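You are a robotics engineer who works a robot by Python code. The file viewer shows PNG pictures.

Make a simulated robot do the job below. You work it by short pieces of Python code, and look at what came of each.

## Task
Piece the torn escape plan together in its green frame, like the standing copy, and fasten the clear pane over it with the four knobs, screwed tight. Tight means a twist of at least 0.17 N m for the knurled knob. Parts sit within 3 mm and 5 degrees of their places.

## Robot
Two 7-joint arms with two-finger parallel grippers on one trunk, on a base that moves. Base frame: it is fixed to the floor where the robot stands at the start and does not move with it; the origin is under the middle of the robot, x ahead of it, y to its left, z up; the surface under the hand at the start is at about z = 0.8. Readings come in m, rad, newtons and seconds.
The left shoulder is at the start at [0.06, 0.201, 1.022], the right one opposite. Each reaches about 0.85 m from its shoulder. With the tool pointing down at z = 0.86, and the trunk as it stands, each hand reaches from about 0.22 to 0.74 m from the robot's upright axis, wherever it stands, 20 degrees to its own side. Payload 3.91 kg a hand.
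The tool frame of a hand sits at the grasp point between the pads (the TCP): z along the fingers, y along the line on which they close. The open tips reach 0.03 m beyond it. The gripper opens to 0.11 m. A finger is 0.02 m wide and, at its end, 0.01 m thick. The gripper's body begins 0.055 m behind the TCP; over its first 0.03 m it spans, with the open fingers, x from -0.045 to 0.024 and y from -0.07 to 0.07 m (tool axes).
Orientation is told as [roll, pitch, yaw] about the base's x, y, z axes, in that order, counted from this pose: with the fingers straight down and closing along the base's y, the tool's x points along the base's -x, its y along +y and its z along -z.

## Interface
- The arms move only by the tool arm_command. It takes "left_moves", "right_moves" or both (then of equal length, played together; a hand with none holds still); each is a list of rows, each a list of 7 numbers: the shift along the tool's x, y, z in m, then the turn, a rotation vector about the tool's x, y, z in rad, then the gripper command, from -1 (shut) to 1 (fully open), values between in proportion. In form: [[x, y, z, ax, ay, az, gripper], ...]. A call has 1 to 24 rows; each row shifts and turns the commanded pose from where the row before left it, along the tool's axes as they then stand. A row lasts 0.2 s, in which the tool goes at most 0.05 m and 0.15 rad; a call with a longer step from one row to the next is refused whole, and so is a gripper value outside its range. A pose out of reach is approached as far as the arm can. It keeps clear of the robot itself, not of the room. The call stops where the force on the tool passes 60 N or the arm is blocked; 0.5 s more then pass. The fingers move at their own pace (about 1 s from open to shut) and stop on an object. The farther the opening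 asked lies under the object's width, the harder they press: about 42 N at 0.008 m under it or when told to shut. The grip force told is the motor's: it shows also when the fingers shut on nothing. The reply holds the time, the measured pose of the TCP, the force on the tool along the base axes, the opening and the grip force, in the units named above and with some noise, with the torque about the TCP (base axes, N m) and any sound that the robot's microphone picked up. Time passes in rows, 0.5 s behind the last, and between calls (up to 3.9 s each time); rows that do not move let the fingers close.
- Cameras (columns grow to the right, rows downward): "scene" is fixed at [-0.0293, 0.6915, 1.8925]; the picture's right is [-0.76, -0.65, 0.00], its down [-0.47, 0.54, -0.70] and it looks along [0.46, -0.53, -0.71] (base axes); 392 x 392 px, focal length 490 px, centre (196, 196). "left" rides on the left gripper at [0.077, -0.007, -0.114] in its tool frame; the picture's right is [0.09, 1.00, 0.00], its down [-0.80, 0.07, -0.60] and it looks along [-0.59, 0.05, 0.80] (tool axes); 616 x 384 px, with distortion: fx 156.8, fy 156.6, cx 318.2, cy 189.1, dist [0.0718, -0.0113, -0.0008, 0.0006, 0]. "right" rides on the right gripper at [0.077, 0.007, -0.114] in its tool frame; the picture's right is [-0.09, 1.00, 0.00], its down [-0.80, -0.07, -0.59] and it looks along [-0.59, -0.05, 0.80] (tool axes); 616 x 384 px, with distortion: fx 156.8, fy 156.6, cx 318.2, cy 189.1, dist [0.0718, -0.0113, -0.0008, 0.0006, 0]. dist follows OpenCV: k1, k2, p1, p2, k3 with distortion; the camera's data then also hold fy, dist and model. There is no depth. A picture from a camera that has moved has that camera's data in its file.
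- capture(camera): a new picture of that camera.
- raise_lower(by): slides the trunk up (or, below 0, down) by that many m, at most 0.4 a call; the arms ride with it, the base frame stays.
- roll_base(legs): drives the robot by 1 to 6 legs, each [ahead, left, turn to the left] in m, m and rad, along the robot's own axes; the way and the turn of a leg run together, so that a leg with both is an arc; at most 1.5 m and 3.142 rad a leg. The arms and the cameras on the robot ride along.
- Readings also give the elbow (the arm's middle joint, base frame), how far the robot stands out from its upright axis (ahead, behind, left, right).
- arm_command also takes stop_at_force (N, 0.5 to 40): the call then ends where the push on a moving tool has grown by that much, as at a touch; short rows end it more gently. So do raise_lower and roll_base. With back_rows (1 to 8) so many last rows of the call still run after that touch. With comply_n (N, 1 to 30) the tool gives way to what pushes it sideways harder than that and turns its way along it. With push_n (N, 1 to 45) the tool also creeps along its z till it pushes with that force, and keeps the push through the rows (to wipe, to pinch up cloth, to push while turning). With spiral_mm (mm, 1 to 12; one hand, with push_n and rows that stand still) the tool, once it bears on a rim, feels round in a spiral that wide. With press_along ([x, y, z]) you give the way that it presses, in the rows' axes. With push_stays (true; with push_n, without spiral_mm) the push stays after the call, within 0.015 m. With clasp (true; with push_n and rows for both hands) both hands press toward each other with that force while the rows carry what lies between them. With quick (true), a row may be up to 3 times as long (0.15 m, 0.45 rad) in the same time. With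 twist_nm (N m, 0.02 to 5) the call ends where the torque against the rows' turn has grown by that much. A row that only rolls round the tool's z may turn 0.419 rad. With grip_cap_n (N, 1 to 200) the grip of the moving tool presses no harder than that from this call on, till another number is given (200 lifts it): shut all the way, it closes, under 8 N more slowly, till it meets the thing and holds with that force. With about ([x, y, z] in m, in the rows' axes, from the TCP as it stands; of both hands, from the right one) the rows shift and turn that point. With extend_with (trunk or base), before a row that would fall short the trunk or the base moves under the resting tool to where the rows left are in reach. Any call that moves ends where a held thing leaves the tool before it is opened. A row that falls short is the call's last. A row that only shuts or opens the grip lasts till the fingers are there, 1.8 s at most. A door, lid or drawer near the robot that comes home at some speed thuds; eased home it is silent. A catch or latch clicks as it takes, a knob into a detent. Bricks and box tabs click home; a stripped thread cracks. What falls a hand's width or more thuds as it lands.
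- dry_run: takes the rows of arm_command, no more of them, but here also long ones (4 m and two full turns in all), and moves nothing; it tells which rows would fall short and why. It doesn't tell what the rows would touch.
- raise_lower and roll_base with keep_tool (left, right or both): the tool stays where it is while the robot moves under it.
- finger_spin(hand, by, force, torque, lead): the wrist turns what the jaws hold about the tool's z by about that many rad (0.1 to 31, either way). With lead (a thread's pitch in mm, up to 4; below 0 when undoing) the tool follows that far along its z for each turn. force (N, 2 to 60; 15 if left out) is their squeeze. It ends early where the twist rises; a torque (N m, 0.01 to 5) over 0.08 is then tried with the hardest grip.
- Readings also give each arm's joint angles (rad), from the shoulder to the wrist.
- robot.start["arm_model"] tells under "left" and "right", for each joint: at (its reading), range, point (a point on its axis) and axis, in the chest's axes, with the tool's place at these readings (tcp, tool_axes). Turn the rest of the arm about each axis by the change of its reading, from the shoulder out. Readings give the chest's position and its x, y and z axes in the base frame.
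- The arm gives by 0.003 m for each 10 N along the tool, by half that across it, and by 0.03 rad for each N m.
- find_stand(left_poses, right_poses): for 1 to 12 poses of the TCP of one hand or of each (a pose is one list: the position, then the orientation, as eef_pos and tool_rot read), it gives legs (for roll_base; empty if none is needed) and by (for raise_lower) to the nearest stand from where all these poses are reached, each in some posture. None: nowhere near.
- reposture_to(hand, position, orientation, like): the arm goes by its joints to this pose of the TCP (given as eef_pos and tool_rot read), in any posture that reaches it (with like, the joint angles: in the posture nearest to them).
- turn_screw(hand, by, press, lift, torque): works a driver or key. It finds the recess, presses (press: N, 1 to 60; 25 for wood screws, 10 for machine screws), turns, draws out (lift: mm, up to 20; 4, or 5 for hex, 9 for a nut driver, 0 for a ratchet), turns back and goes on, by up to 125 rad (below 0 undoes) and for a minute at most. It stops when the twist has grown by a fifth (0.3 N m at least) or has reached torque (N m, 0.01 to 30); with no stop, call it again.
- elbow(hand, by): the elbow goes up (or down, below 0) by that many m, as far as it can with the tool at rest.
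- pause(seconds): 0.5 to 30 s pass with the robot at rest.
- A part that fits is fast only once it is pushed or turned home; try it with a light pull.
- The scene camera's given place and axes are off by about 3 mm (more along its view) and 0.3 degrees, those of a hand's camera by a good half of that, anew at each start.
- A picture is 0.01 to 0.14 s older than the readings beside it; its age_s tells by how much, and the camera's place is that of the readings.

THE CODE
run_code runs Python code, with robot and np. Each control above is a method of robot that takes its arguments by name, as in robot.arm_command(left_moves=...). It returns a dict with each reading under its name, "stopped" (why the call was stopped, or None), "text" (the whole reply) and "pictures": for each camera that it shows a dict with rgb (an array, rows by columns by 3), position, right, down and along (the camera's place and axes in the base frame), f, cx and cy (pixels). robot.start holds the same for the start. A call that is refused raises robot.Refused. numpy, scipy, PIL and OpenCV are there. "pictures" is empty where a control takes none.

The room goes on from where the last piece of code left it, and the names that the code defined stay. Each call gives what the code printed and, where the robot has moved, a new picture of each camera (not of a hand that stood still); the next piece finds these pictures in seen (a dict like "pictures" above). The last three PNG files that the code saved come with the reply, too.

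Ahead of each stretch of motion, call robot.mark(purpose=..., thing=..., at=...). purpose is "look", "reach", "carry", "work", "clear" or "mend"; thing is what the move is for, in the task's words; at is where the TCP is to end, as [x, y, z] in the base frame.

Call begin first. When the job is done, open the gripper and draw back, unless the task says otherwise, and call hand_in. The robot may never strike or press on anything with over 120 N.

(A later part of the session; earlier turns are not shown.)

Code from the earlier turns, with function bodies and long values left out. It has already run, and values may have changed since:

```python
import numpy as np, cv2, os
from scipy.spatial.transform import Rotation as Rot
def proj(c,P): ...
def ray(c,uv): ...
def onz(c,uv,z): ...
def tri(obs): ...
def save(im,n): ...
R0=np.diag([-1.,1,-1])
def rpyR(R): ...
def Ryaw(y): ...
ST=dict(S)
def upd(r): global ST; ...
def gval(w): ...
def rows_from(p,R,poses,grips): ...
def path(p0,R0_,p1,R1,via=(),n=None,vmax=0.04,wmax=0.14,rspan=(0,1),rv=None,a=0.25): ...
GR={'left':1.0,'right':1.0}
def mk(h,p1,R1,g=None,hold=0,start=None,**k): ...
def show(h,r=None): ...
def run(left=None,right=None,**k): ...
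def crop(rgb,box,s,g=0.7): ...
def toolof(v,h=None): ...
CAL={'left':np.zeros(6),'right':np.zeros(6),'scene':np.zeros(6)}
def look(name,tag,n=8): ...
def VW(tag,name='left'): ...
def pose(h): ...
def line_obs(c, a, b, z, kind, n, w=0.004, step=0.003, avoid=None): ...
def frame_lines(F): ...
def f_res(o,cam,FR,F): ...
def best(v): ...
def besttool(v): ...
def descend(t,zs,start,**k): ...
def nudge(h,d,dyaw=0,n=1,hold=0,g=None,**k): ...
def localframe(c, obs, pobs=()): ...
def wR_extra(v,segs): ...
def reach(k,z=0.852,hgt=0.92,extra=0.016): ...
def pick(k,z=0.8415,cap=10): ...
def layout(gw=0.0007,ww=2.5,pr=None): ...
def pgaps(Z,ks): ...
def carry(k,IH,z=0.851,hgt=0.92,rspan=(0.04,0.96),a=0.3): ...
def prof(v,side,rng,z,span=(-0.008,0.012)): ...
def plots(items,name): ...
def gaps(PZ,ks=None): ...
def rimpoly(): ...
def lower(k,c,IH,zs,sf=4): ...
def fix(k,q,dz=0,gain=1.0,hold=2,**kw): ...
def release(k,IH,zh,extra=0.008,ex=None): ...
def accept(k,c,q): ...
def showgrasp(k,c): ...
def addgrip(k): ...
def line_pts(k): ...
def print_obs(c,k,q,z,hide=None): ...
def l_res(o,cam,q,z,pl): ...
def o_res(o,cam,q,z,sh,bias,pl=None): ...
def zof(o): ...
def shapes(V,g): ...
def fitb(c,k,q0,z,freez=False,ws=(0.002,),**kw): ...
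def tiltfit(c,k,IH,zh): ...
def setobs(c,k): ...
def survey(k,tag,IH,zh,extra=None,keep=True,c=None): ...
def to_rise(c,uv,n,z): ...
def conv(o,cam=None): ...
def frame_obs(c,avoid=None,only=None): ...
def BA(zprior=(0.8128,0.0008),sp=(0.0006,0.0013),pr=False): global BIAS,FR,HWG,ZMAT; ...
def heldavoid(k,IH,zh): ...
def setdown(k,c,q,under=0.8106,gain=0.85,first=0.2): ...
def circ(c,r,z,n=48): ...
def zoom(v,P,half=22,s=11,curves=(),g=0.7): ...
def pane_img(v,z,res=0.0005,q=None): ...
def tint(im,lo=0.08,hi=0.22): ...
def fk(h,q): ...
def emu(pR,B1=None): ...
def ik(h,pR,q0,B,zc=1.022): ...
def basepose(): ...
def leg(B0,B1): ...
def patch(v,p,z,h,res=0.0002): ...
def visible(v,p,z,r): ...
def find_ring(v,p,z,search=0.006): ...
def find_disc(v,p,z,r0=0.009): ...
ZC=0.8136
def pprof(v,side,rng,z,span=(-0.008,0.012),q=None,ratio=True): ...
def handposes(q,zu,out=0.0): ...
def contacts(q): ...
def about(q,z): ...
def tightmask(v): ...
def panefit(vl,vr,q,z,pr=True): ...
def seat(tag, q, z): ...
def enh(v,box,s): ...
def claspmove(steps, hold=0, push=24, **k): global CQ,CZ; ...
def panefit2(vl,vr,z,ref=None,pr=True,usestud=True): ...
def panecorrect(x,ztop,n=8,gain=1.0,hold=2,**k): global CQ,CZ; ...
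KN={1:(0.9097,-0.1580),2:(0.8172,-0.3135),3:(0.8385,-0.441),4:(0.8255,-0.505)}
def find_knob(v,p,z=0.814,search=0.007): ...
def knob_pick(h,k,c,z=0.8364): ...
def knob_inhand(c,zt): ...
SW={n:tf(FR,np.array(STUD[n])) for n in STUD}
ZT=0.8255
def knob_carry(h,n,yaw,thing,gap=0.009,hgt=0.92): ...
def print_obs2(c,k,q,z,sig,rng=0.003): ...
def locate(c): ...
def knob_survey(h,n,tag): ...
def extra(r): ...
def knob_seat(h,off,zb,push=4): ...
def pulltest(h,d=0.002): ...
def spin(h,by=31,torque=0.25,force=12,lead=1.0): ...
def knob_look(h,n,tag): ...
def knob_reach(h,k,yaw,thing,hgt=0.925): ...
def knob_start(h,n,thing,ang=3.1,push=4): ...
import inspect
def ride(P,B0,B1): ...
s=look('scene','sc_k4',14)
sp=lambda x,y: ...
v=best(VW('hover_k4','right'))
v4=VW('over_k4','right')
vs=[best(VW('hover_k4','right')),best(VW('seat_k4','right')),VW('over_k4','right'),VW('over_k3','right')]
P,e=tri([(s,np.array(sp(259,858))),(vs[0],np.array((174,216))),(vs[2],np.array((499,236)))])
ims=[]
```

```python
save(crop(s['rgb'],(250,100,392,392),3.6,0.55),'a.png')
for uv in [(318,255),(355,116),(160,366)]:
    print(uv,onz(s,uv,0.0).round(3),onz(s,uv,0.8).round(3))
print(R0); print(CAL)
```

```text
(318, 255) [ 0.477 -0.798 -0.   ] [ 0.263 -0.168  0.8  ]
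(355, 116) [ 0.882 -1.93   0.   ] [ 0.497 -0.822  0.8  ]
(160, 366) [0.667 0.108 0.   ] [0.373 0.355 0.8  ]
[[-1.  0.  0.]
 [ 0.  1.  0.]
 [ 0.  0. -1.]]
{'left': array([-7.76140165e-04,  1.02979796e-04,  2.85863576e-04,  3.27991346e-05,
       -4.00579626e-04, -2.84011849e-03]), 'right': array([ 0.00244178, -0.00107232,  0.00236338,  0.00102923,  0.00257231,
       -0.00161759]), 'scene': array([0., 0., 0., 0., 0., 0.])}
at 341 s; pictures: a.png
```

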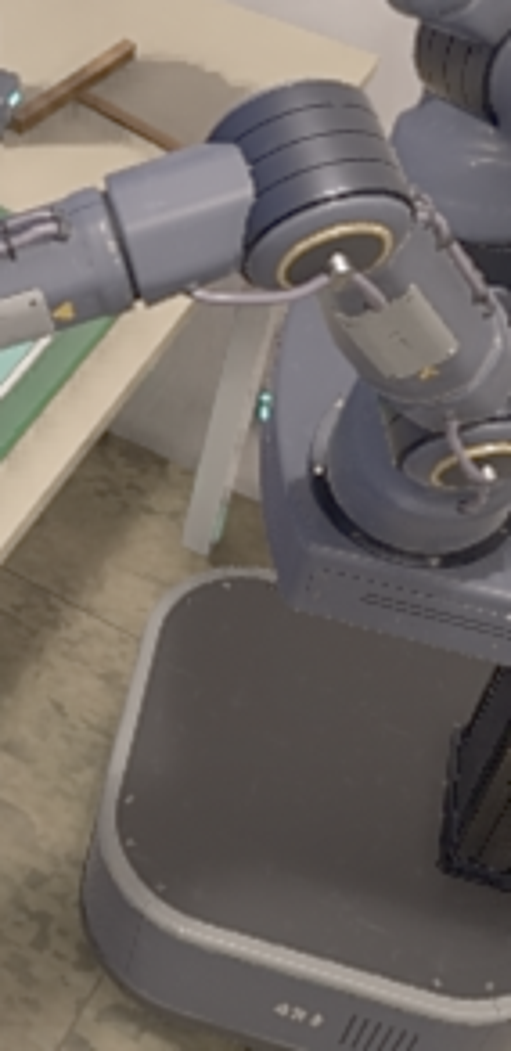

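```python
p,R=pose('right'); tgt=np.array([0.63,-0.43,0.98])
rows=mk('right',tgt,Ryaw(np.radians(-55)),g=gval(0.05),via=[[p[0],p[1],0.93],[p[0],p[1],0.95]],rspan=(0.2,1),a=0.3,vmax=0.045)
print(len(rows),robot.dry_run(right_moves=rows)['text'])
robot.mark(purpose='clear',thing='third knurled knob',at=[*map(float,tgt)])
r=run(right=rows)
if not r['stopped']:
    B0=basepose(); B1=np.array([0.2,-0.36,np.radians(-11)]); L=leg(B0,B1); print(L)
    robot.mark(purpose='reach',thing='fourth knurled knob',at=[*map(float,ride(pose('left')[0],B0,B1))])
    r=upd(robot.roll_base(legs=[L])); show('left'); show('right'); print(basepose(),np.degrees(basepose()[2]))
    cl=look('left','base2_l',12); cr=look('right','base2_r',12); s=look('scene','base2_s',12)
```

```text
6 every row is in reach
right t 343.0 pos [0.6282, -0.431, 0.9773] rot [0.007, 0.007, -0.957] F [-0.4, -0.6, -0.2] T [0.03, -0.01, 0.03] w 0.0494 gf 0.1 q [-0.902, 0.394, -0.826, 1.897, -0.063, 1.004, 1.484] stopped None
[0.015696122270740742, 0.06113970261894923, -0.5736996508843317]
left t 345.0 pos [0.7458, 0.0276, 0.9826] rot [0.002, -0.002, -1.442] F [0.0, 0.1, -0.3] T [-0.01, 0.03, -0.04] w 0.0451 gf 0.2 q [0.398, 0.449, -0.12, 1.288, -0.265, 1.244, -1.691] stopped None
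right t 345.0 pos [0.5649, -0.6035, 0.9789] rot [0.006, 0.007, -1.529] F [0.7, 0.0, 0.3] T [-0.05, -0.01, 0.0] w 0.0494 gf 0.0 q [-0.902, 0.396, -0.826, 1.895, -0.063, 1.005, 1.487] stopped None
[ 0.2006     -0.3609     -0.18790342] -10.766072655773225
at 345 s; pictures: scene, right, left
```

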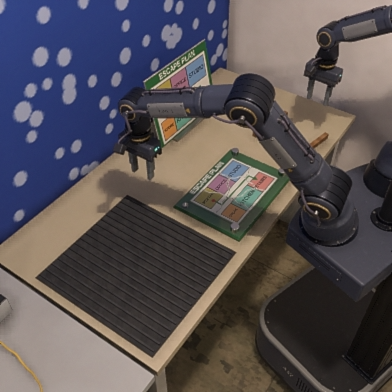

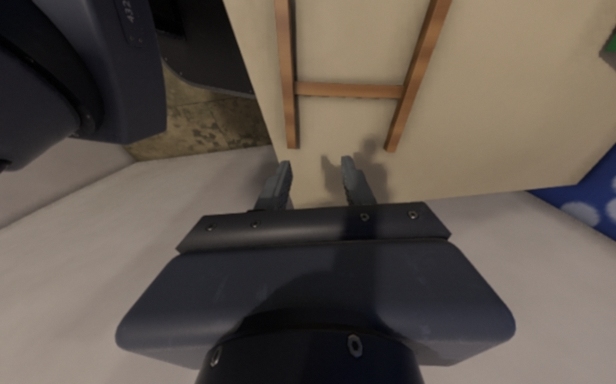

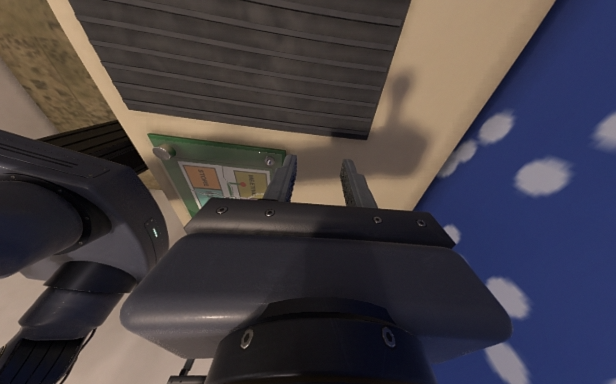

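```python
def box(p,R,z,x=(-0.045,0.024),y=0.07): return np.array([p+R@[a,b,z] for a,b in[(x[0],-y),(x[0],y),(x[1],y),(x[1],-y)]])
ims=[]
for h in('left','right'):
    p,R=pose(h); ims.append(zoom(s,p+[0,0,0.09],half=48,s=7,curves=[(box(p,R,-0.055),(255,0,0)),(box(p,R,-0.10),(255,255,0)),(circ(p,0.04,p[2]+0.135),(0,255,255))],g=0.55))
save(np.hstack(ims),'a.png')
KN[1]=(0.913,-0.166)
def Rtilt(yaw,th):
    R=Ryaw(np.radians(yaw)); f=np.array([np.cos(np.radians(yaw)),np.sin(np.radians(yaw)),0]); ax=np.cross([0,0,-1],f)
    return Rot.from_rotvec(ax*np.radians(th)).as_matrix()@R,f
BL=np.array([0.906,-0.211,0.806]); TL=np.array([0.955,-0.203,1.05]); dR=np.array([0.09,-0.996,0])
CP=np.array([BL+(TL-BL)*u+dR*w for u in np.linspace(0,1,60) for w in np.linspace(0,0.2,50)])
def clear(p,R):
    q=(CP-p)@R
    def bx(lo,hi): return np.linalg.norm(np.maximum(np.maximum(np.array(lo)-q,q-np.array(hi)),0),axis=1).min()
    cyl=np.hypot(np.maximum(np.hypot(q[:,0],q[:,1])-0.045,0),np.maximum(q[:,2]+0.10,0)).min()
    return np.round([bx([-0.045,-0.075,-0.115],[0.03,0.075,-0.055]),bx([-0.015,-0.04,-0.055],[0.015,0.04,0.033]),cyl,np.linalg.norm(q-[0,0,-0.205],axis=1).min()-0.065,bx([0,-0.03,-0.15],[0.10,0.03,-0.10])],3)
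for yw in(-84,-70,-60,-45):
    for th in(0,10,15,20):
        R,f=Rtilt(yw,th); p=np.r_[KN[1],0.8094]-R[:,2]*0.028; print(yw,th,p.round(4),clear(p,R))
```

```text
-84 0 [ 0.913  -0.166   0.8374] [ 0.     0.028  0.    -0.01   0.042]
-84 10 [ 0.9125 -0.1612  0.837 ] [0.013 0.028 0.022 0.024 0.065]
-84 15 [ 0.9122 -0.1588  0.8364] [0.021 0.028 0.034 0.042 0.076]
-84 20 [ 0.912  -0.1565  0.8357] [0.029 0.028 0.045 0.061 0.086]
-70 0 [ 0.913  -0.166   0.8374] [ 0.     0.025  0.    -0.01   0.045]
-70 10 [ 0.9113 -0.1614  0.837 ] [0.014 0.024 0.023 0.027 0.067]
-70 15 [ 0.9105 -0.1592  0.8364] [0.022 0.024 0.035 0.046 0.078]
-70 20 [ 0.9097 -0.157   0.8357] [0.03  0.024 0.047 0.065 0.088]
-60 0 [ 0.913  -0.166   0.8374] [ 0.     0.02   0.    -0.01   0.045]
-60 10 [ 0.9106 -0.1618  0.837 ] [0.012 0.02  0.023 0.029 0.067]
-60 15 [ 0.9094 -0.1597  0.8364] [0.02  0.02  0.035 0.048 0.078]
-60 20 [ 0.9082 -0.1577  0.8357] [0.028 0.02  0.047 0.066 0.088]
-45 0 [ 0.913  -0.166   0.8374] [ 0.     0.012  0.    -0.01   0.042]
-45 10 [ 0.9096 -0.1626  0.837 ] [0.008 0.011 0.023 0.029 0.064]
-45 15 [ 0.9079 -0.1609  0.8364] [0.016 0.011 0.034 0.049 0.075]
-45 20 [ 0.9062 -0.1592  0.8357] [0.024 0.012 0.046 0.067 0.085]
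at 345 s; pictures: a.png
```

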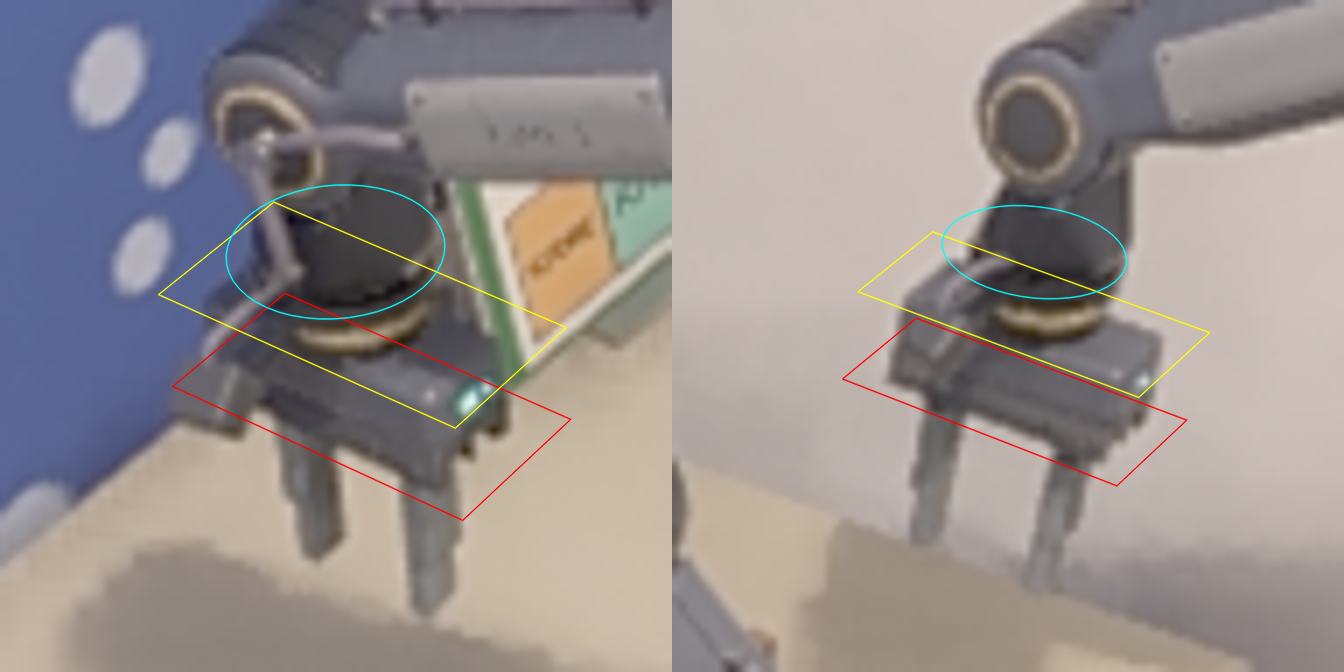

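```python
Rg,fg=Rtilt(-76,14); pg=np.r_[KN[1],0.8094]-Rg[:,2]*0.028; ph=pg+[0,0,0.02]-fg*0.002
p,R=pose('left'); kw=dict(via=[ph-Rg[:,2]*0.09],rspan=(0,0.6),a=0.35,vmax=0.042)
print(np.min([clear(a,b) for a,b in path(p,R,ph,Rg,**kw)],axis=0))
rows=mk('left',ph,Rg,g=gval(0.040),hold=1,**kw); txt=robot.dry_run(left_moves=rows)['text']; print(len(rows),txt)
if txt.startswith('every'):
    robot.mark(purpose='reach',thing='fourth knurled knob',at=[*map(float,pg)])
    run(left=rows); p,R=pose('left'); print('err',((p-ph)*1000).round(1),Rot.from_matrix(R@Rg.T).as_rotvec().round(4))
    c=look('left','over_k1',14); P,m=find_knob(c,KN[1]); print(P.round(4),m)
    save(np.hstack([zoom(c,P,half=40,s=8,curves=cv_) for cv_ in([(circ(P,0.012,0.814),(255,0,0)),(circ(P,0.012,0.80),(0,255,255))],[])]),'a.png')
```

```text
[0.022 0.029 0.035 0.044 0.077]
11 every row is in reach
left t 347.4 pos [0.9105, -0.1581, 0.8553] rot [-0.003, -0.246, -1.323] F [0.6, -0.4, -0.1] T [0.0, 0.01, -0.04] w 0.0387 gf 0.1 q [0.253, 1.058, -0.014, 0.747, -0.087, 1.208, -1.389] stopped None
err [-0.6 -0.3 -0.8] [-0.0023  0.0027  0.0023]
[ 0.9162 -0.159   0.814 ] 0.9287747
at 347 s; pictures: scene, left, a.png
```

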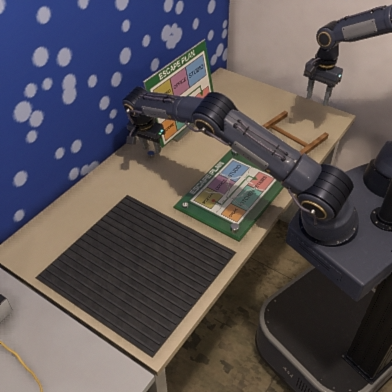

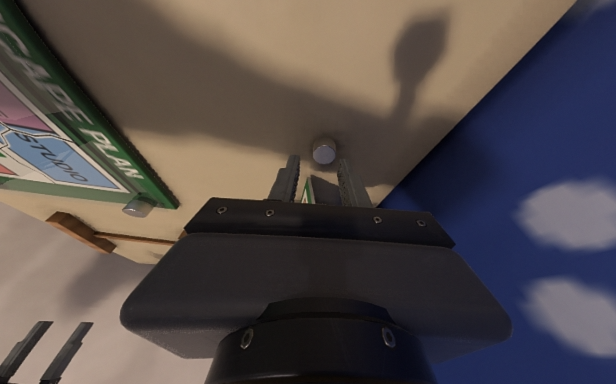

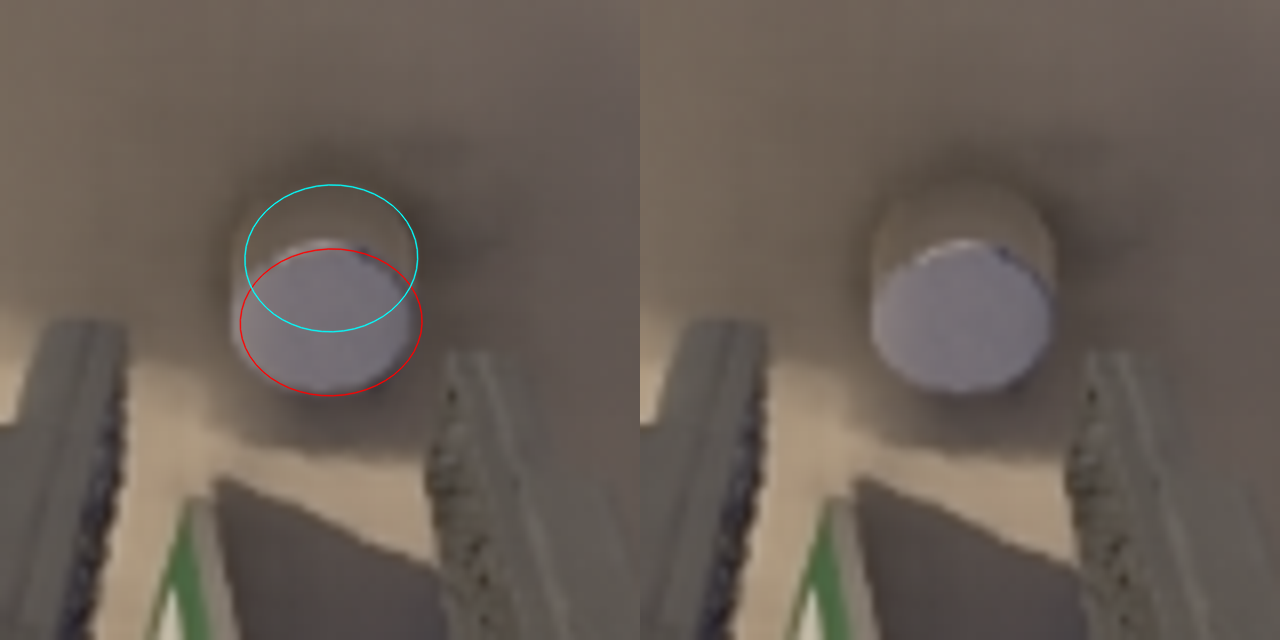

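```python
from scipy.ndimage import map_coordinates
def ringscore(v,C,Rk=np.eye(3),r=0.0119,ch=2):
    a=np.linspace(0,2*np.pi,72,endpoint=False); U=np.c_[np.cos(a),np.sin(a),0*a]@Rk.T; im=np.array(v['rgb'],float)[...,ch]
    val=lambda rr:(lambda u:map_coordinates(im,[u[:,1],u[:,0]],order=1))(proj(v,C+U*rr))
    return np.mean(np.abs(val(r-0.0007)-val(r+0.0007)))
def ringfit(v,C,rng=0.003,**k):
    g=np.arange(-rng,rng+1e-9,0.0001); S=np.array([[ringscore(v,C+[a,b,0],**k) for b in g] for a in g]); i,j=np.unravel_index(S.argmax(),S.shape); return C+[g[i],g[j],0],S.max()
p,R=toolof(c); pm,Rm=pose('left'); print(p.round(4),pm, Rot.from_matrix(R@Rm.T).as_rotvec().round(4))
c0=dict(c); c0['rgb']=np.array(c['rgb'],float)
for z in(0.810,0.814,0.818):
    C=onz(c,proj(c,np.array([0.915,-0.1585,0.814])),z); print(ringfit(c0,C,0.0012))
P,_=ringfit(c0,np.array([0.915,-0.1585,0.814]),0.0015)
ims=[zoom(c,P,half=30,s=10,curves=[(circ(P,0.012,0.814),(255,0,0)),(circ(P,0.012,0.80),(0,255,255))])]
ims.append(zoom(c,np.r_[SW['FR'],0.826],half=30,s=10,curves=[(circ(SW['FR'],0.012,0.830),(255,0,0)),(circ(SW['FR'],0.012,0.816),(0,255,255))]))
save(np.hstack(ims),'a.png')
```

```text
[ 0.9101 -0.1574  0.8561] [ 0.91028089 -0.15775286  0.85572134] [ 0.      0.0003 -0.0004]
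(array([ 0.91559449, -0.16203841,  0.81      ]), np.float64(23.229435936285142))
(array([ 0.9146, -0.159 ,  0.814 ]), np.float64(24.306240536057615))
(array([ 0.91370551, -0.15566159,  0.818     ]), np.float64(23.27058735499462))
at 347 s; pictures: a.png
```

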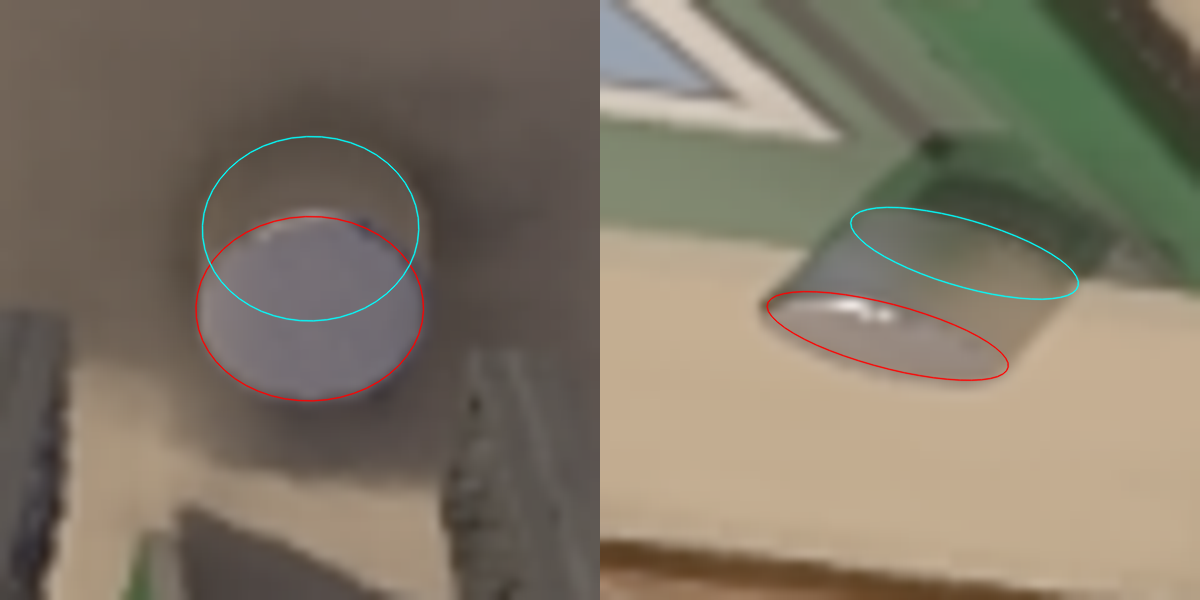

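```python
KN[1]=(0.9148,-0.1588)
pg=np.r_[KN[1],0.8093]-Rg[:,2]*0.028; pg[:2]+=(pm-p)[:2]; print(pg)
rows=mk('left',pg,Rm,n=4,start=(pm,Rm),a=0.4); GR['left']=-1
run(left=rows+[[0]*6+[-1]],grip_cap_n=20)
c=look('left','grip_k1',14); p,R=toolof(c); print(p.round(4),pose('left')[0].round(4))
c0=dict(c); c0['rgb']=np.array(c['rgb'],float)
P,m=ringfit(c0,np.r_[KN[1],0.814],0.002); print(P,m)
KT=R.T@(P-p); RK=R.T.copy(); print('knob top in tool axes',(KT*1000).round(1))
save(np.hstack([zoom(c,P,half=32,s=10,curves=cv_) for cv_ in([(circ(P,0.012,0.814),(255,0,0)),(circ(P,0.012,0.80),(0,255,255))],[])]),'a.png')
```

```text
[ 0.91338038 -0.15257454  0.83646828]
left t 350.4 pos [0.9142, -0.1512, 0.8366] rot [0.001, -0.242, -1.324] F [0.1, -0.8, 0.6] T [-0.01, 0.02, -0.02] w 0.0239 gf 20.2 q [0.272, 1.096, -0.016, 0.723, -0.091, 1.187, -1.405] stopped None
[ 0.913  -0.1506  0.8369] [ 0.9136 -0.1509  0.8368]
[ 0.9144 -0.1574  0.814 ] 17.14050388405806
knob top in tool axes [-1.3 -0.4 23.9]
at 350 s; pictures: scene, left, a.png
```

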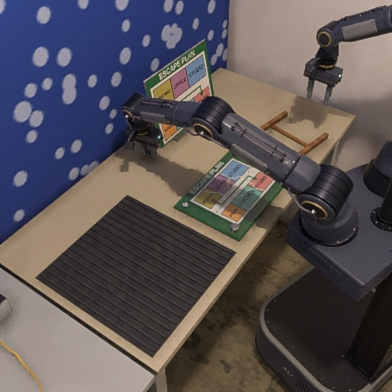

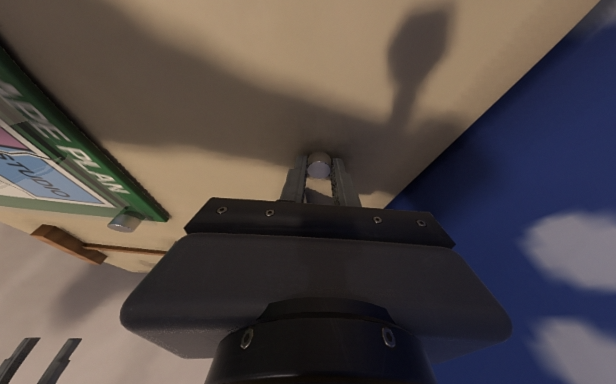

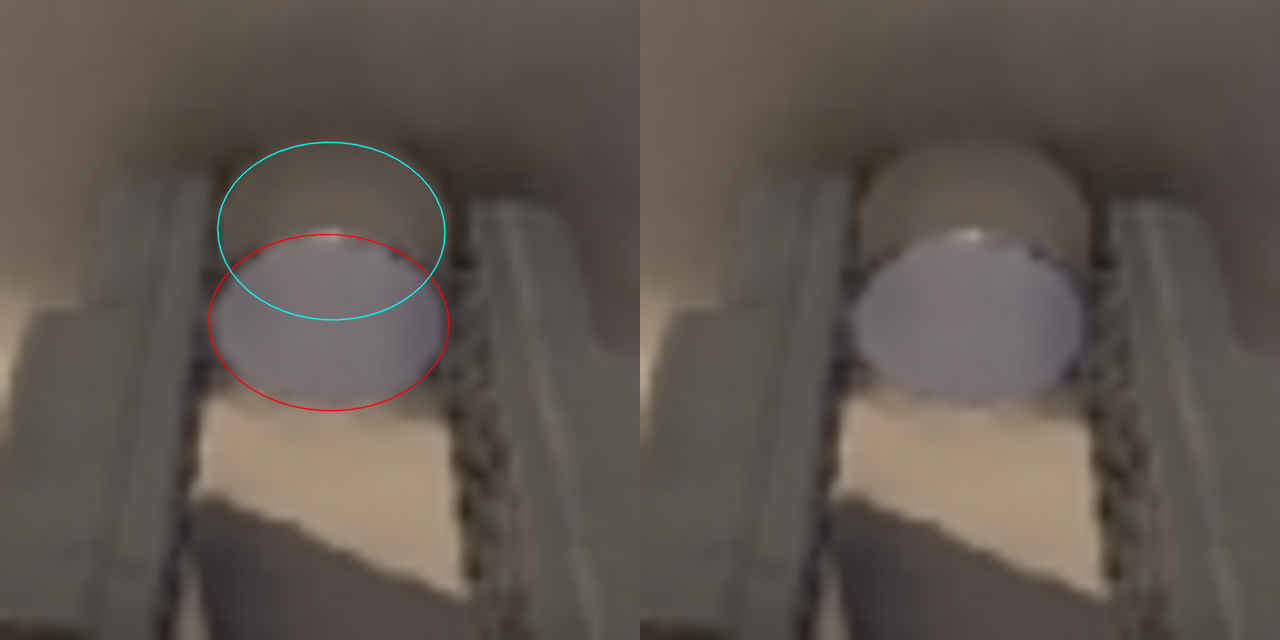

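```python
KT=np.array([-0.0010,-0.0003,0.0239]); DOWN=RK@np.array([0,0,-1.]); KB=KT+DOWN*0.014; print(DOWN,KB)
p,R=pose('left'); R1=Rot.from_rotvec([0,0,np.radians(126)]).as_matrix()@RK.T
tgt=np.r_[SW['FL'],ZT+0.009]-R1@KB
up=p-R[:,2]*0.075; ov=np.r_[tgt[:2],0.915]
kw=dict(via=[up,up,ov,ov],rspan=(0.2,0.97),wmax=0.148,a=0.25,vmax=0.045)
print(np.min([clear(a,b) for a,b in path(p,R,tgt,R1,**kw)],axis=0))
rows=mk('left',tgt,R1,hold=2,**kw); txt=robot.dry_run(left_moves=rows[:24])['text']; print(len(rows),txt)
# the later thread-start turn
ps=[(tgt,R1)]+[(np.r_[SW['FL'],0.821]-Rr@KB,Rr) for Rr in [Rot.from_rotvec([0,0,-a]).as_matrix()@R1 for a in np.linspace(0,3.1,12)]]
print(robot.dry_run(left_moves=rows_from(p,R,ps,[-1]*len(ps)))['text'])
```

```text
[ 0.23790605 -0.00285601  0.97128397] [ 0.00233068 -0.00033998  0.03749798]
[0.029 0.035 0.04  0.048 0.084]
27 every row is in reach
every row is in reach
at 350 s; pictures: scene
```

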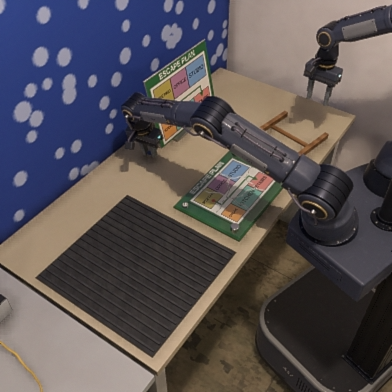

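```python
R1=Rot.from_rotvec([0,0,np.radians(120)]).as_matrix()@RK.T
tgt=np.r_[SW['FL'],ZT+0.009]-R1@KB; ov=np.r_[tgt[:2],0.915]
kw=dict(via=[p-R[:,2]*0.075]*2+[ov,ov],rspan=(0.13,1.0),wmax=0.148,a=0.22,vmax=0.045)
cl_=np.min([clear(a,b) for a,b in path(p,R,tgt,R1,**kw)],axis=0); print(cl_)
rows=mk('left',tgt,R1,hold=2,**kw); txt=robot.dry_run(left_moves=rows[:24])['text']; print(len(rows),txt)
def survey1(tag):
    c=look('left',tag,14); locate(c); p,R=besttool(c); Pb=p+R@KB; Pt=p+R@KT; n='FL'; off=Pb[:2]-SW[n]
    print('tool',p.round(4),rpyR(R).round(4),'knob axis',(R@DOWN).round(4),'bottom z %.4f'%Pb[2],'off mm',(off*1000).round(2))
    v=best(c); save(np.hstack([zoom(v,np.r_[SW[n],0.828],half=34,s=10,curves=[(circ(SW[n],0.009,ZC),(255,0,0)),(circ(SW[n],0.003,0.816),(0,255,255)),(circ(SW[n],0.003,ZT),(255,255,0)),(circ(Pb,0.012,Pb[2]),(0,0,255)),(circ(Pt,0.012,Pt[2]),(255,0,255))]),zoom(v,np.r_[SW[n],0.828],half=34,s=10)]),'a.png')
    return c,off,Pb[2]
if txt.startswith('every') and len(rows)<=24 and cl_.min()>0.02:
    robot.mark(purpose='carry',thing='fourth knurled knob',at=[*map(float,tgt-[0,0,0.013])])
    run(left=rows); c,off,zb=survey1('hover_k1')
```

```text
[0.029 0.036 0.041 0.049 0.084]
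22 every row is in reach
left t 354.8 pos [0.6628, -0.06, 0.8729] rot [0.003, -0.234, 0.765] F [-0.5, 0.5, -0.9] T [-0.02, -0.03, 0.02] w 0.0239 gf 20.3 q [-0.368, 0.482, -0.902, 2.025, -0.138, 0.445, 0.637] stopped None
view err [ 0.  -0.5 -0.3  0.1  0.4  0.2] [('meeting', 35, 0.5), ('office', 12, 0.4)]
tool [ 0.662  -0.0596  0.8726] [ 0.0026 -0.2338  0.7655] knob axis [-0.0044 -0.0047 -1.    ] bottom z 0.8355 off mm [ 0.73 -0.85]
at 355 s; pictures: scene, left, a.png
```

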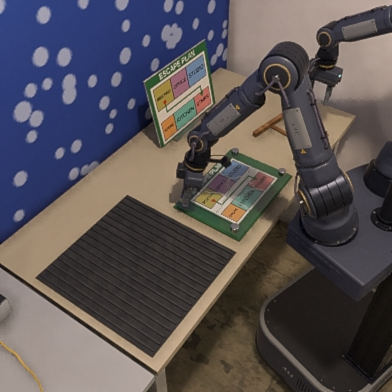

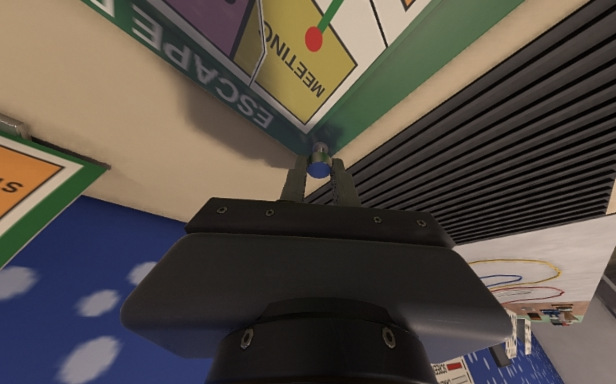

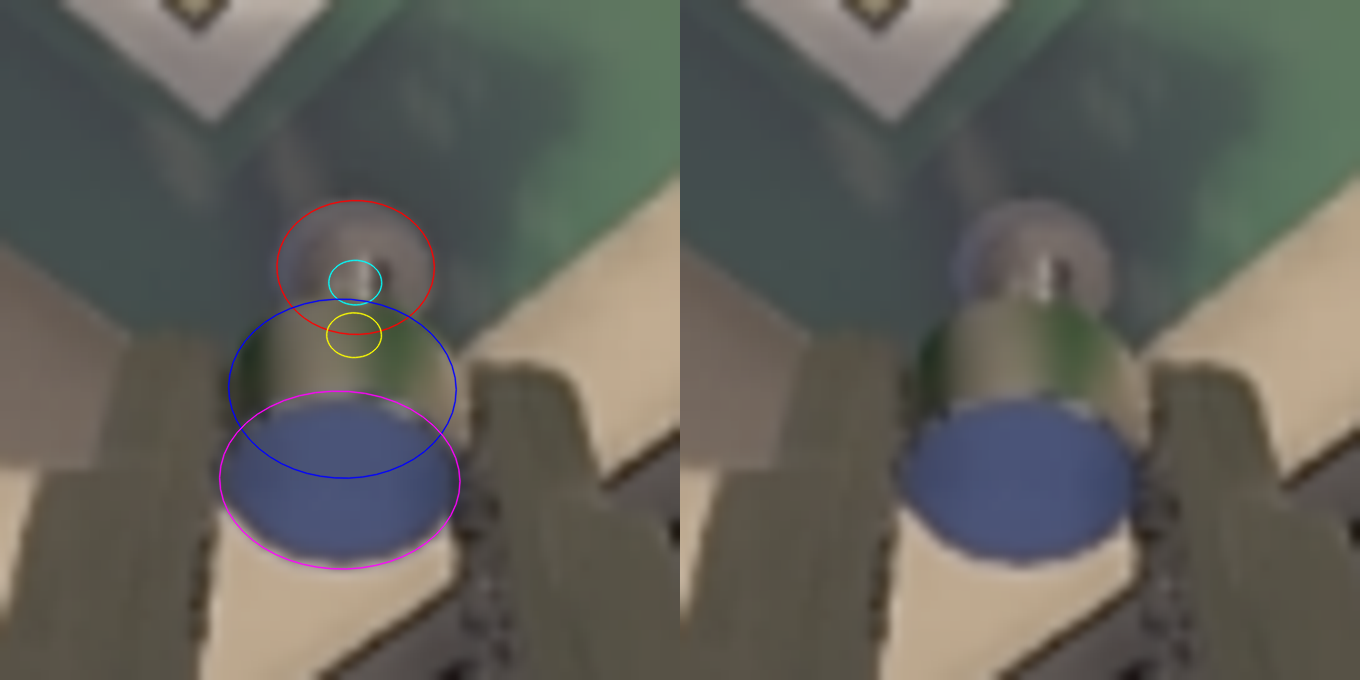

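```python
p,R=pose('left'); dz=0.8258-zb
rows=[[*map(float,R.T@np.r_[-off*0.8,dz*0.4]),0,0,0,-1]]+[[*map(float,R.T@[0,0,dz*0.3]),0,0,0,-1]]*2
run(left=rows)
D=[*map(float,R.T@[0,0,-1.])]
try:
    r=run(left=[[0]*6+[-1]]*5,push_n=4,press_along=D); print(ST.get('left_mean force'),extra(r))
except robot.Refused as e: print('refused',e)
c,off,zb=survey1('seat_k1')
```

```text
left t 355.9 pos [0.6609, -0.06, 0.8616] rot [0.005, -0.232, 0.763] F [-2.1, -0.5, -0.8] T [-0.02, 0.02, 0.0] w 0.0239 gf 19.9 q [-0.335, 0.506, -0.876, 2.032, -0.124, 0.414, 0.627] stopped None
left t 357.0 pos [0.6605, -0.0605, 0.8591] rot [0.005, -0.232, 0.763] F [-3.5, -0.8, 5.8] T [0.0, 0.12, 0.01] w 0.0239 gf 20.4 q [-0.326, 0.515, -0.869, 2.032, -0.119, 0.403, 0.627] stopped None
[-2.87, -1.06, 0.4] ["left joints allow a turn about the tool's z of: [4.363, -3.491]"]
view err [-1.  -1.5 -0.6  0.9  0.1  0.3] [('meeting', 35, 0.6), ('office', 15, 0.4)]
tool [ 0.6605 -0.0603  0.8592] [ 0.0041 -0.2322  0.7642] knob axis [-0.0065 -0.0047 -1.    ] bottom z 0.8221 off mm [-0.84 -1.61]
at 357 s; pictures: scene, left, a.png
```

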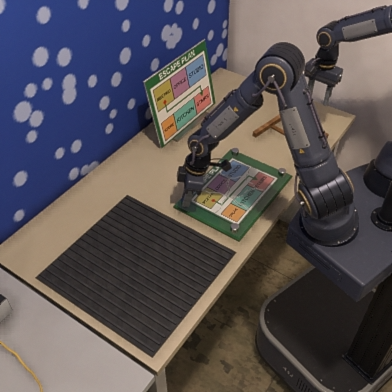

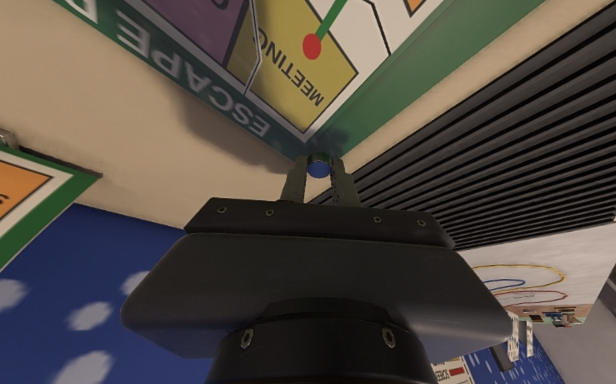

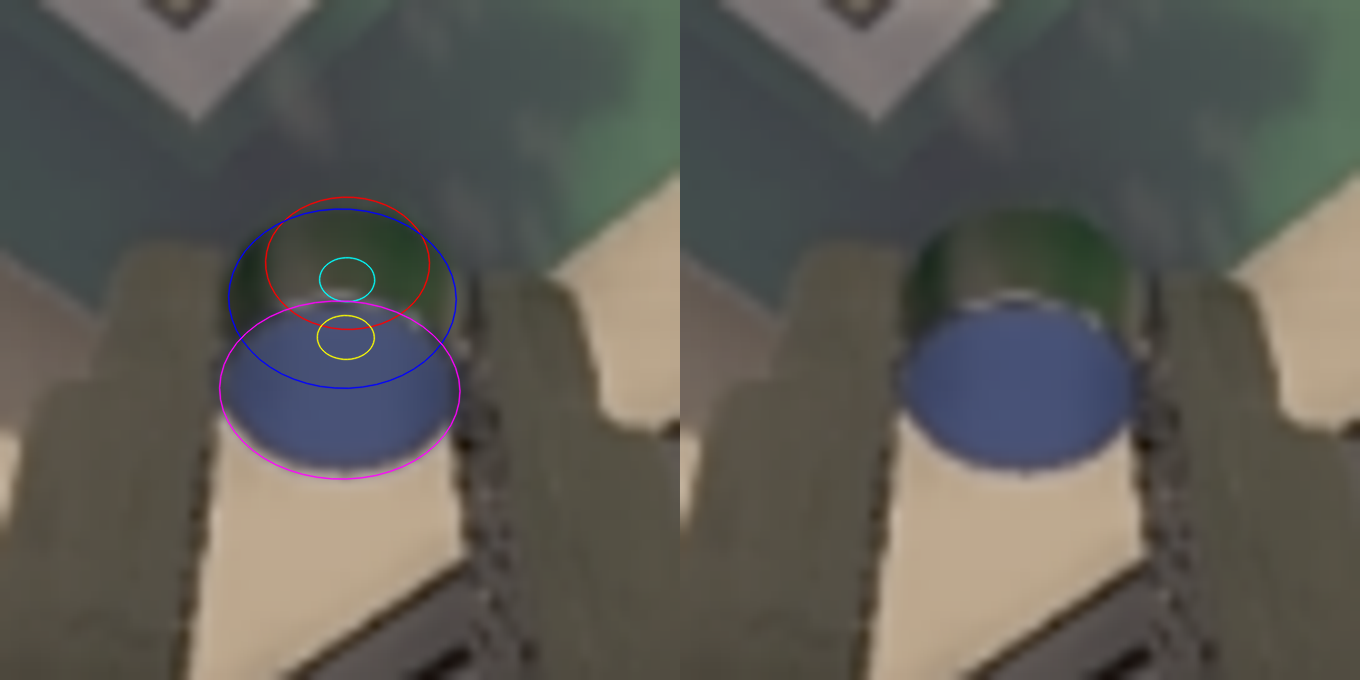

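```python
robot.mark(purpose='work',thing='fourth knurled knob',at=[*map(float,SW['FL']),0.855])
p,R=pose('left'); D=R.T@np.array([0,0,-1.]); AB=KB+np.array([-0.0004,0,0.0001])
def turn1(k,shift=np.zeros(3),step=0.148):
    p,R=pose('left'); rows=[]
    for i in range(k):
        rows.append([*map(float,R.T@shift/k),*map(float,D*step),-1]); R=R@Rot.from_rotvec(D*step).as_matrix()
    r=run(left=rows,push_n=4,press_along=[*map(float,D)],about=[*map(float,AB)]); print(extra(r)); return r
r=turn1(11)
p,R=pose('left'); print('knob bottom',(p+R@KB).round(4),'axis',(R@DOWN).round(4))
c,off,zb=survey1('half_k1')
```

```text
left t 359.7 pos [0.6618, -0.0505, 0.8593] rot [0.005, -0.237, -0.86] F [-2.9, -1.1, 1.4] T [-0.14, 0.17, 0.07] w 0.0238 gf 19.3 q [0.588, 0.363, 0.01, 1.927, -0.127, 0.586, -1.185] stopped None
["left joints allow a turn about the tool's z of: [2.618, -5.236]"]
knob bottom [ 0.6657 -0.0544  0.8219] axis [-8.0e-04  4.6e-03 -1.0e+00]
view err [-0.8  0.1  0.1  0.6  2.8 -2.3] [('stairs', 27, 1.2), ('centre', 21, 1.2), ('meeting', 33, 0.6), ('store', 37, 1.3), ('office', 5, 0.5), ('kitchen', 17, 0.8)]
tool [ 0.661  -0.0486  0.8585] [ 0.0058 -0.2348 -0.8562] knob axis [-0.0015  0.0059 -1.    ] bottom z 0.8215 off mm [-0.86  0.87]
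at 360 s; pictures: scene, left, a.png
```

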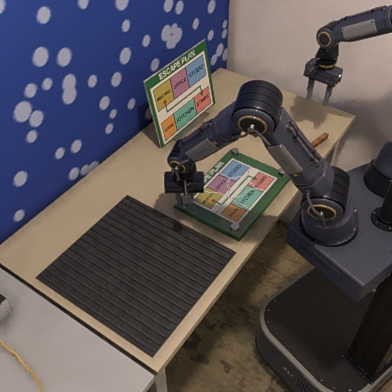

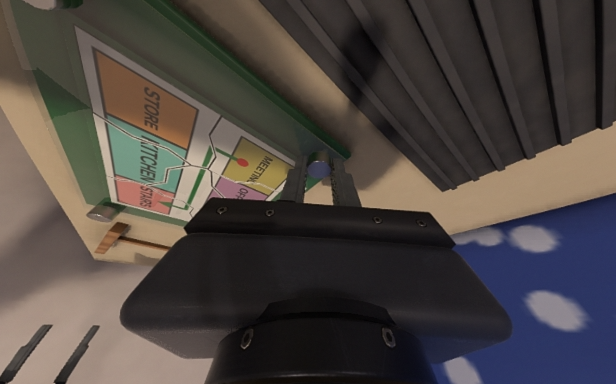

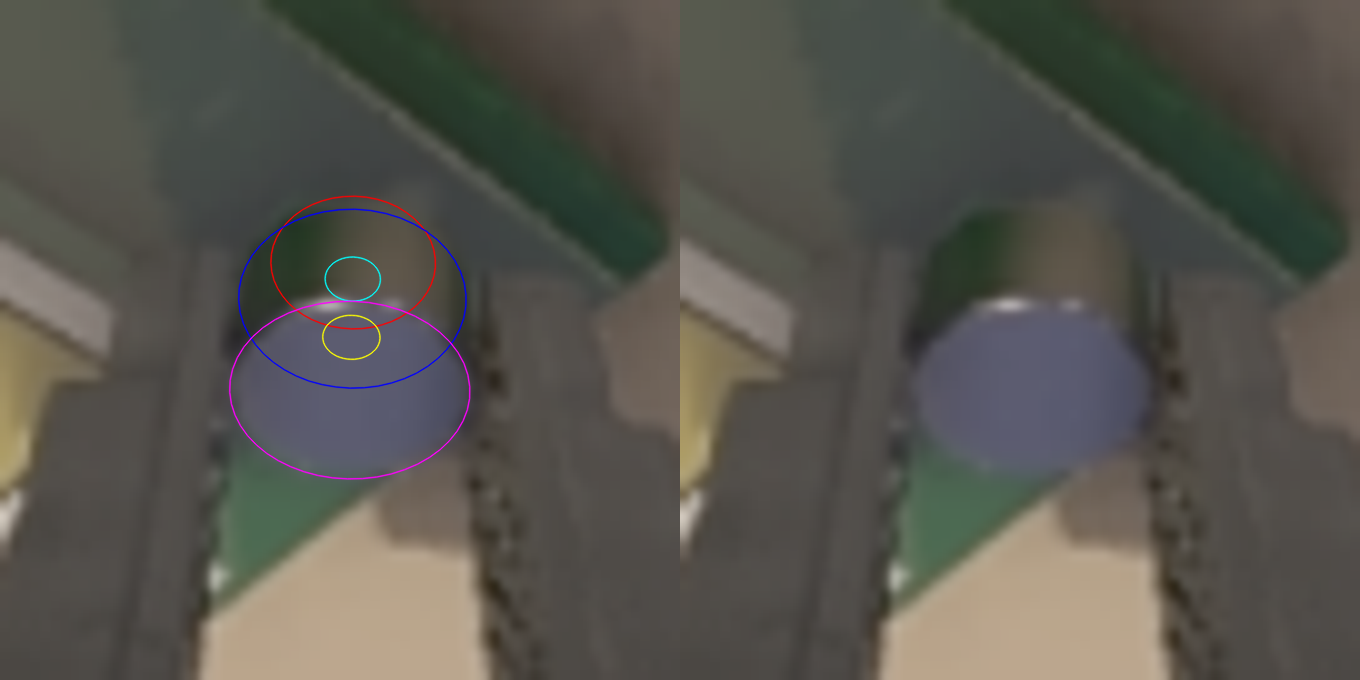

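```python
r=turn1(10,np.array([-0.0005,-0.0002,0]))
p,R=pose('left'); print('knob bottom',(p+R@KB).round(4),'axis',(R@DOWN).round(4))
if not r['stopped']:
    r=run(left=[[*map(float,-D*0.0012),0,0,0,-1]]*2+[[0]*6+[-1]]*3); print('pull',ST.get('left_mean force'),extra(r))
    c,off,zb=survey1('started_k1')
```

```text
left t 362.1 pos [0.6718, -0.0492, 0.8584] rot [0.006, -0.223, -2.336] F [-0.5, 2.1, 4.4] T [0.02, -0.02, 0.0] w 0.0238 gf 20.5 q [0.721, 0.529, 0.293, 1.669, -0.4, 1.033, -2.372] stopped None
["left joints allow a turn about the tool's z of: [1.047, -6.283]"]
knob bottom [ 0.6672 -0.0534  0.8215] axis [ 0.0138  0.0098 -0.9999]
left t 363.1 pos [0.6718, -0.0493, 0.8584] rot [0.006, -0.225, -2.336] F [-1.3, 3.3, -2.5] T [-0.01, -0.02, 0.01] w 0.0238 gf 19.8 q [0.719, 0.529, 0.295, 1.67, -0.4, 1.035, -2.372] stopped None
pull [-0.75, 3.29, -2.22] ["left joints allow a turn about the tool's z of: [1.047, -6.283]"]
view err [ 0.2 -0.3  0.  -0.2  0.3 -0.5] [('meeting', 1, 0.5)]
tool [ 0.6715 -0.0491  0.8585] [ 0.0062 -0.2247 -2.3366] knob axis [ 0.013   0.009  -0.9999] bottom z 0.8214 off mm [1.19 1.06]
at 363 s; pictures: scene, left, a.png
```

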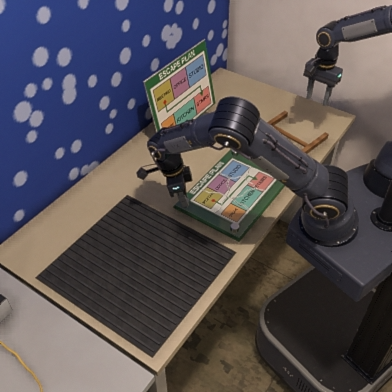

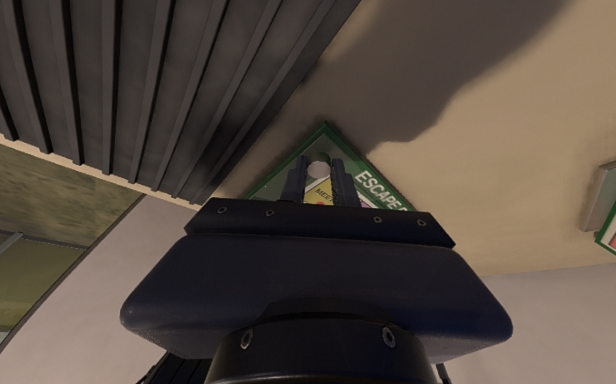

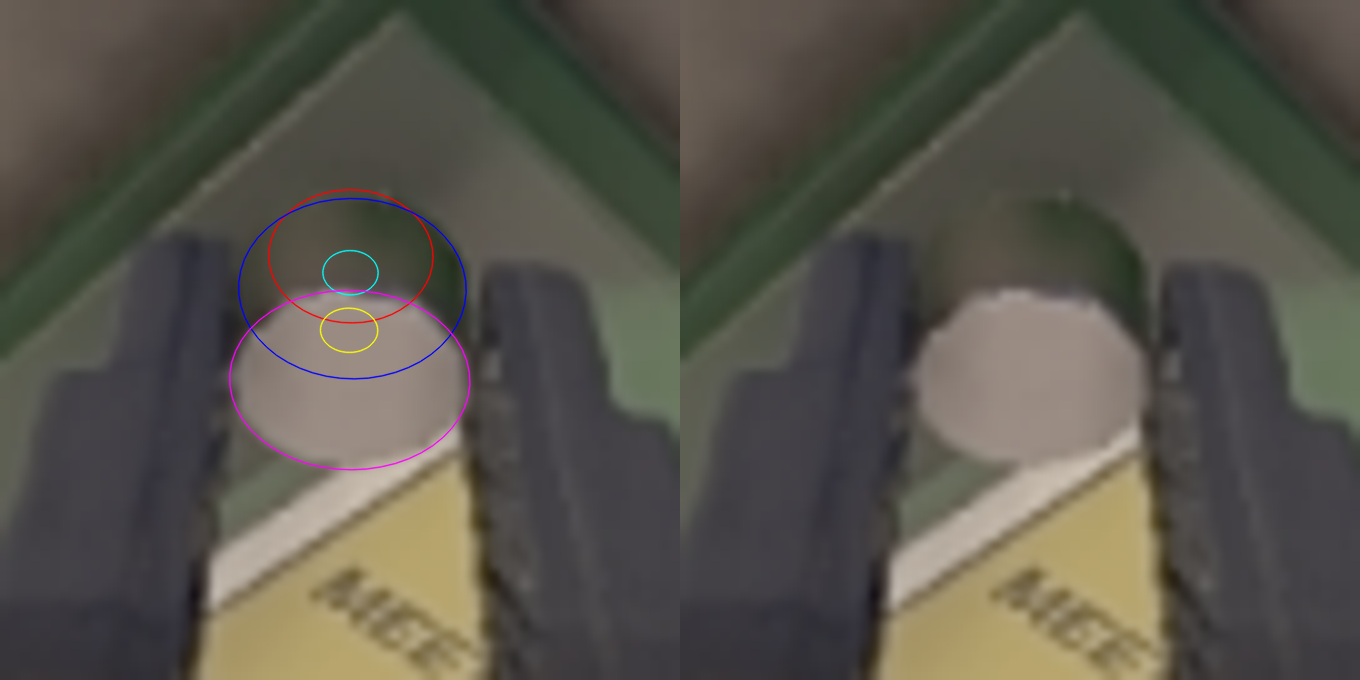

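```python
g=gval(0.034); GR['left']=g
run(left=[[0]*6+[g]])
p,R=pose('left'); tgt=np.r_[SW['FL']+[0.0002,-0.0002],0.8565]; R2=Ryaw(rpyR(R)[2]+0.3)
rows=mk('left',tgt,R2,wmax=0.148,a=0.2,hold=1); print(len(rows))
run(left=rows); p,R=pose('left'); print('err',((p-tgt)*1000).round(1),rpyR(R).round(4))
c=look('left','upright_k1',14); p,R=toolof(c)
c0=dict(c); c0['rgb']=np.array(c['rgb'],float); P,m=ringfit(c0,np.r_[SW['FL'],0.8335],0.003,ch=0); print(P,m,'knob-tool mm',((P-p)*1000).round(1))
save(np.hstack([zoom(c,P,half=32,s=10,curves=cv_) for cv_ in([(circ(P,0.012,P[2]),(255,0,0)),(circ(p,0.012,P[2]),(0,255,255))],[])]),'a.png')
```

```text
left t 363.9 pos [0.6721, -0.0519, 0.858] rot [0.011, -0.225, -2.341] F [0.2, -0.1, 0.3] T [0.02, 0.02, -0.01] w 0.034 gf 0.1 q [0.724, 0.525, 0.298, 1.672, -0.393, 1.031, -2.377] stopped None
4
left t 365.1 pos [0.6666, -0.0541, 0.8585] rot [-0.002, 0.0, -2.046] F [-0.3, -0.2, 1.0] T [0.01, 0.02, 0.02] w 0.034 gf 0.0 q [0.569, 0.431, 0.161, 1.855, -0.559, 0.789, -1.901] stopped None
err [-0.4  0.6  1.9] [-1.5000e-03  0.0000e+00 -2.0456e+00]
[ 0.66552102 -0.05505592  0.8335    ] 34.62447613903446 knob-tool mm [  0.4  -1.1 -24.8]
at 365 s; pictures: scene, left, a.png
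```

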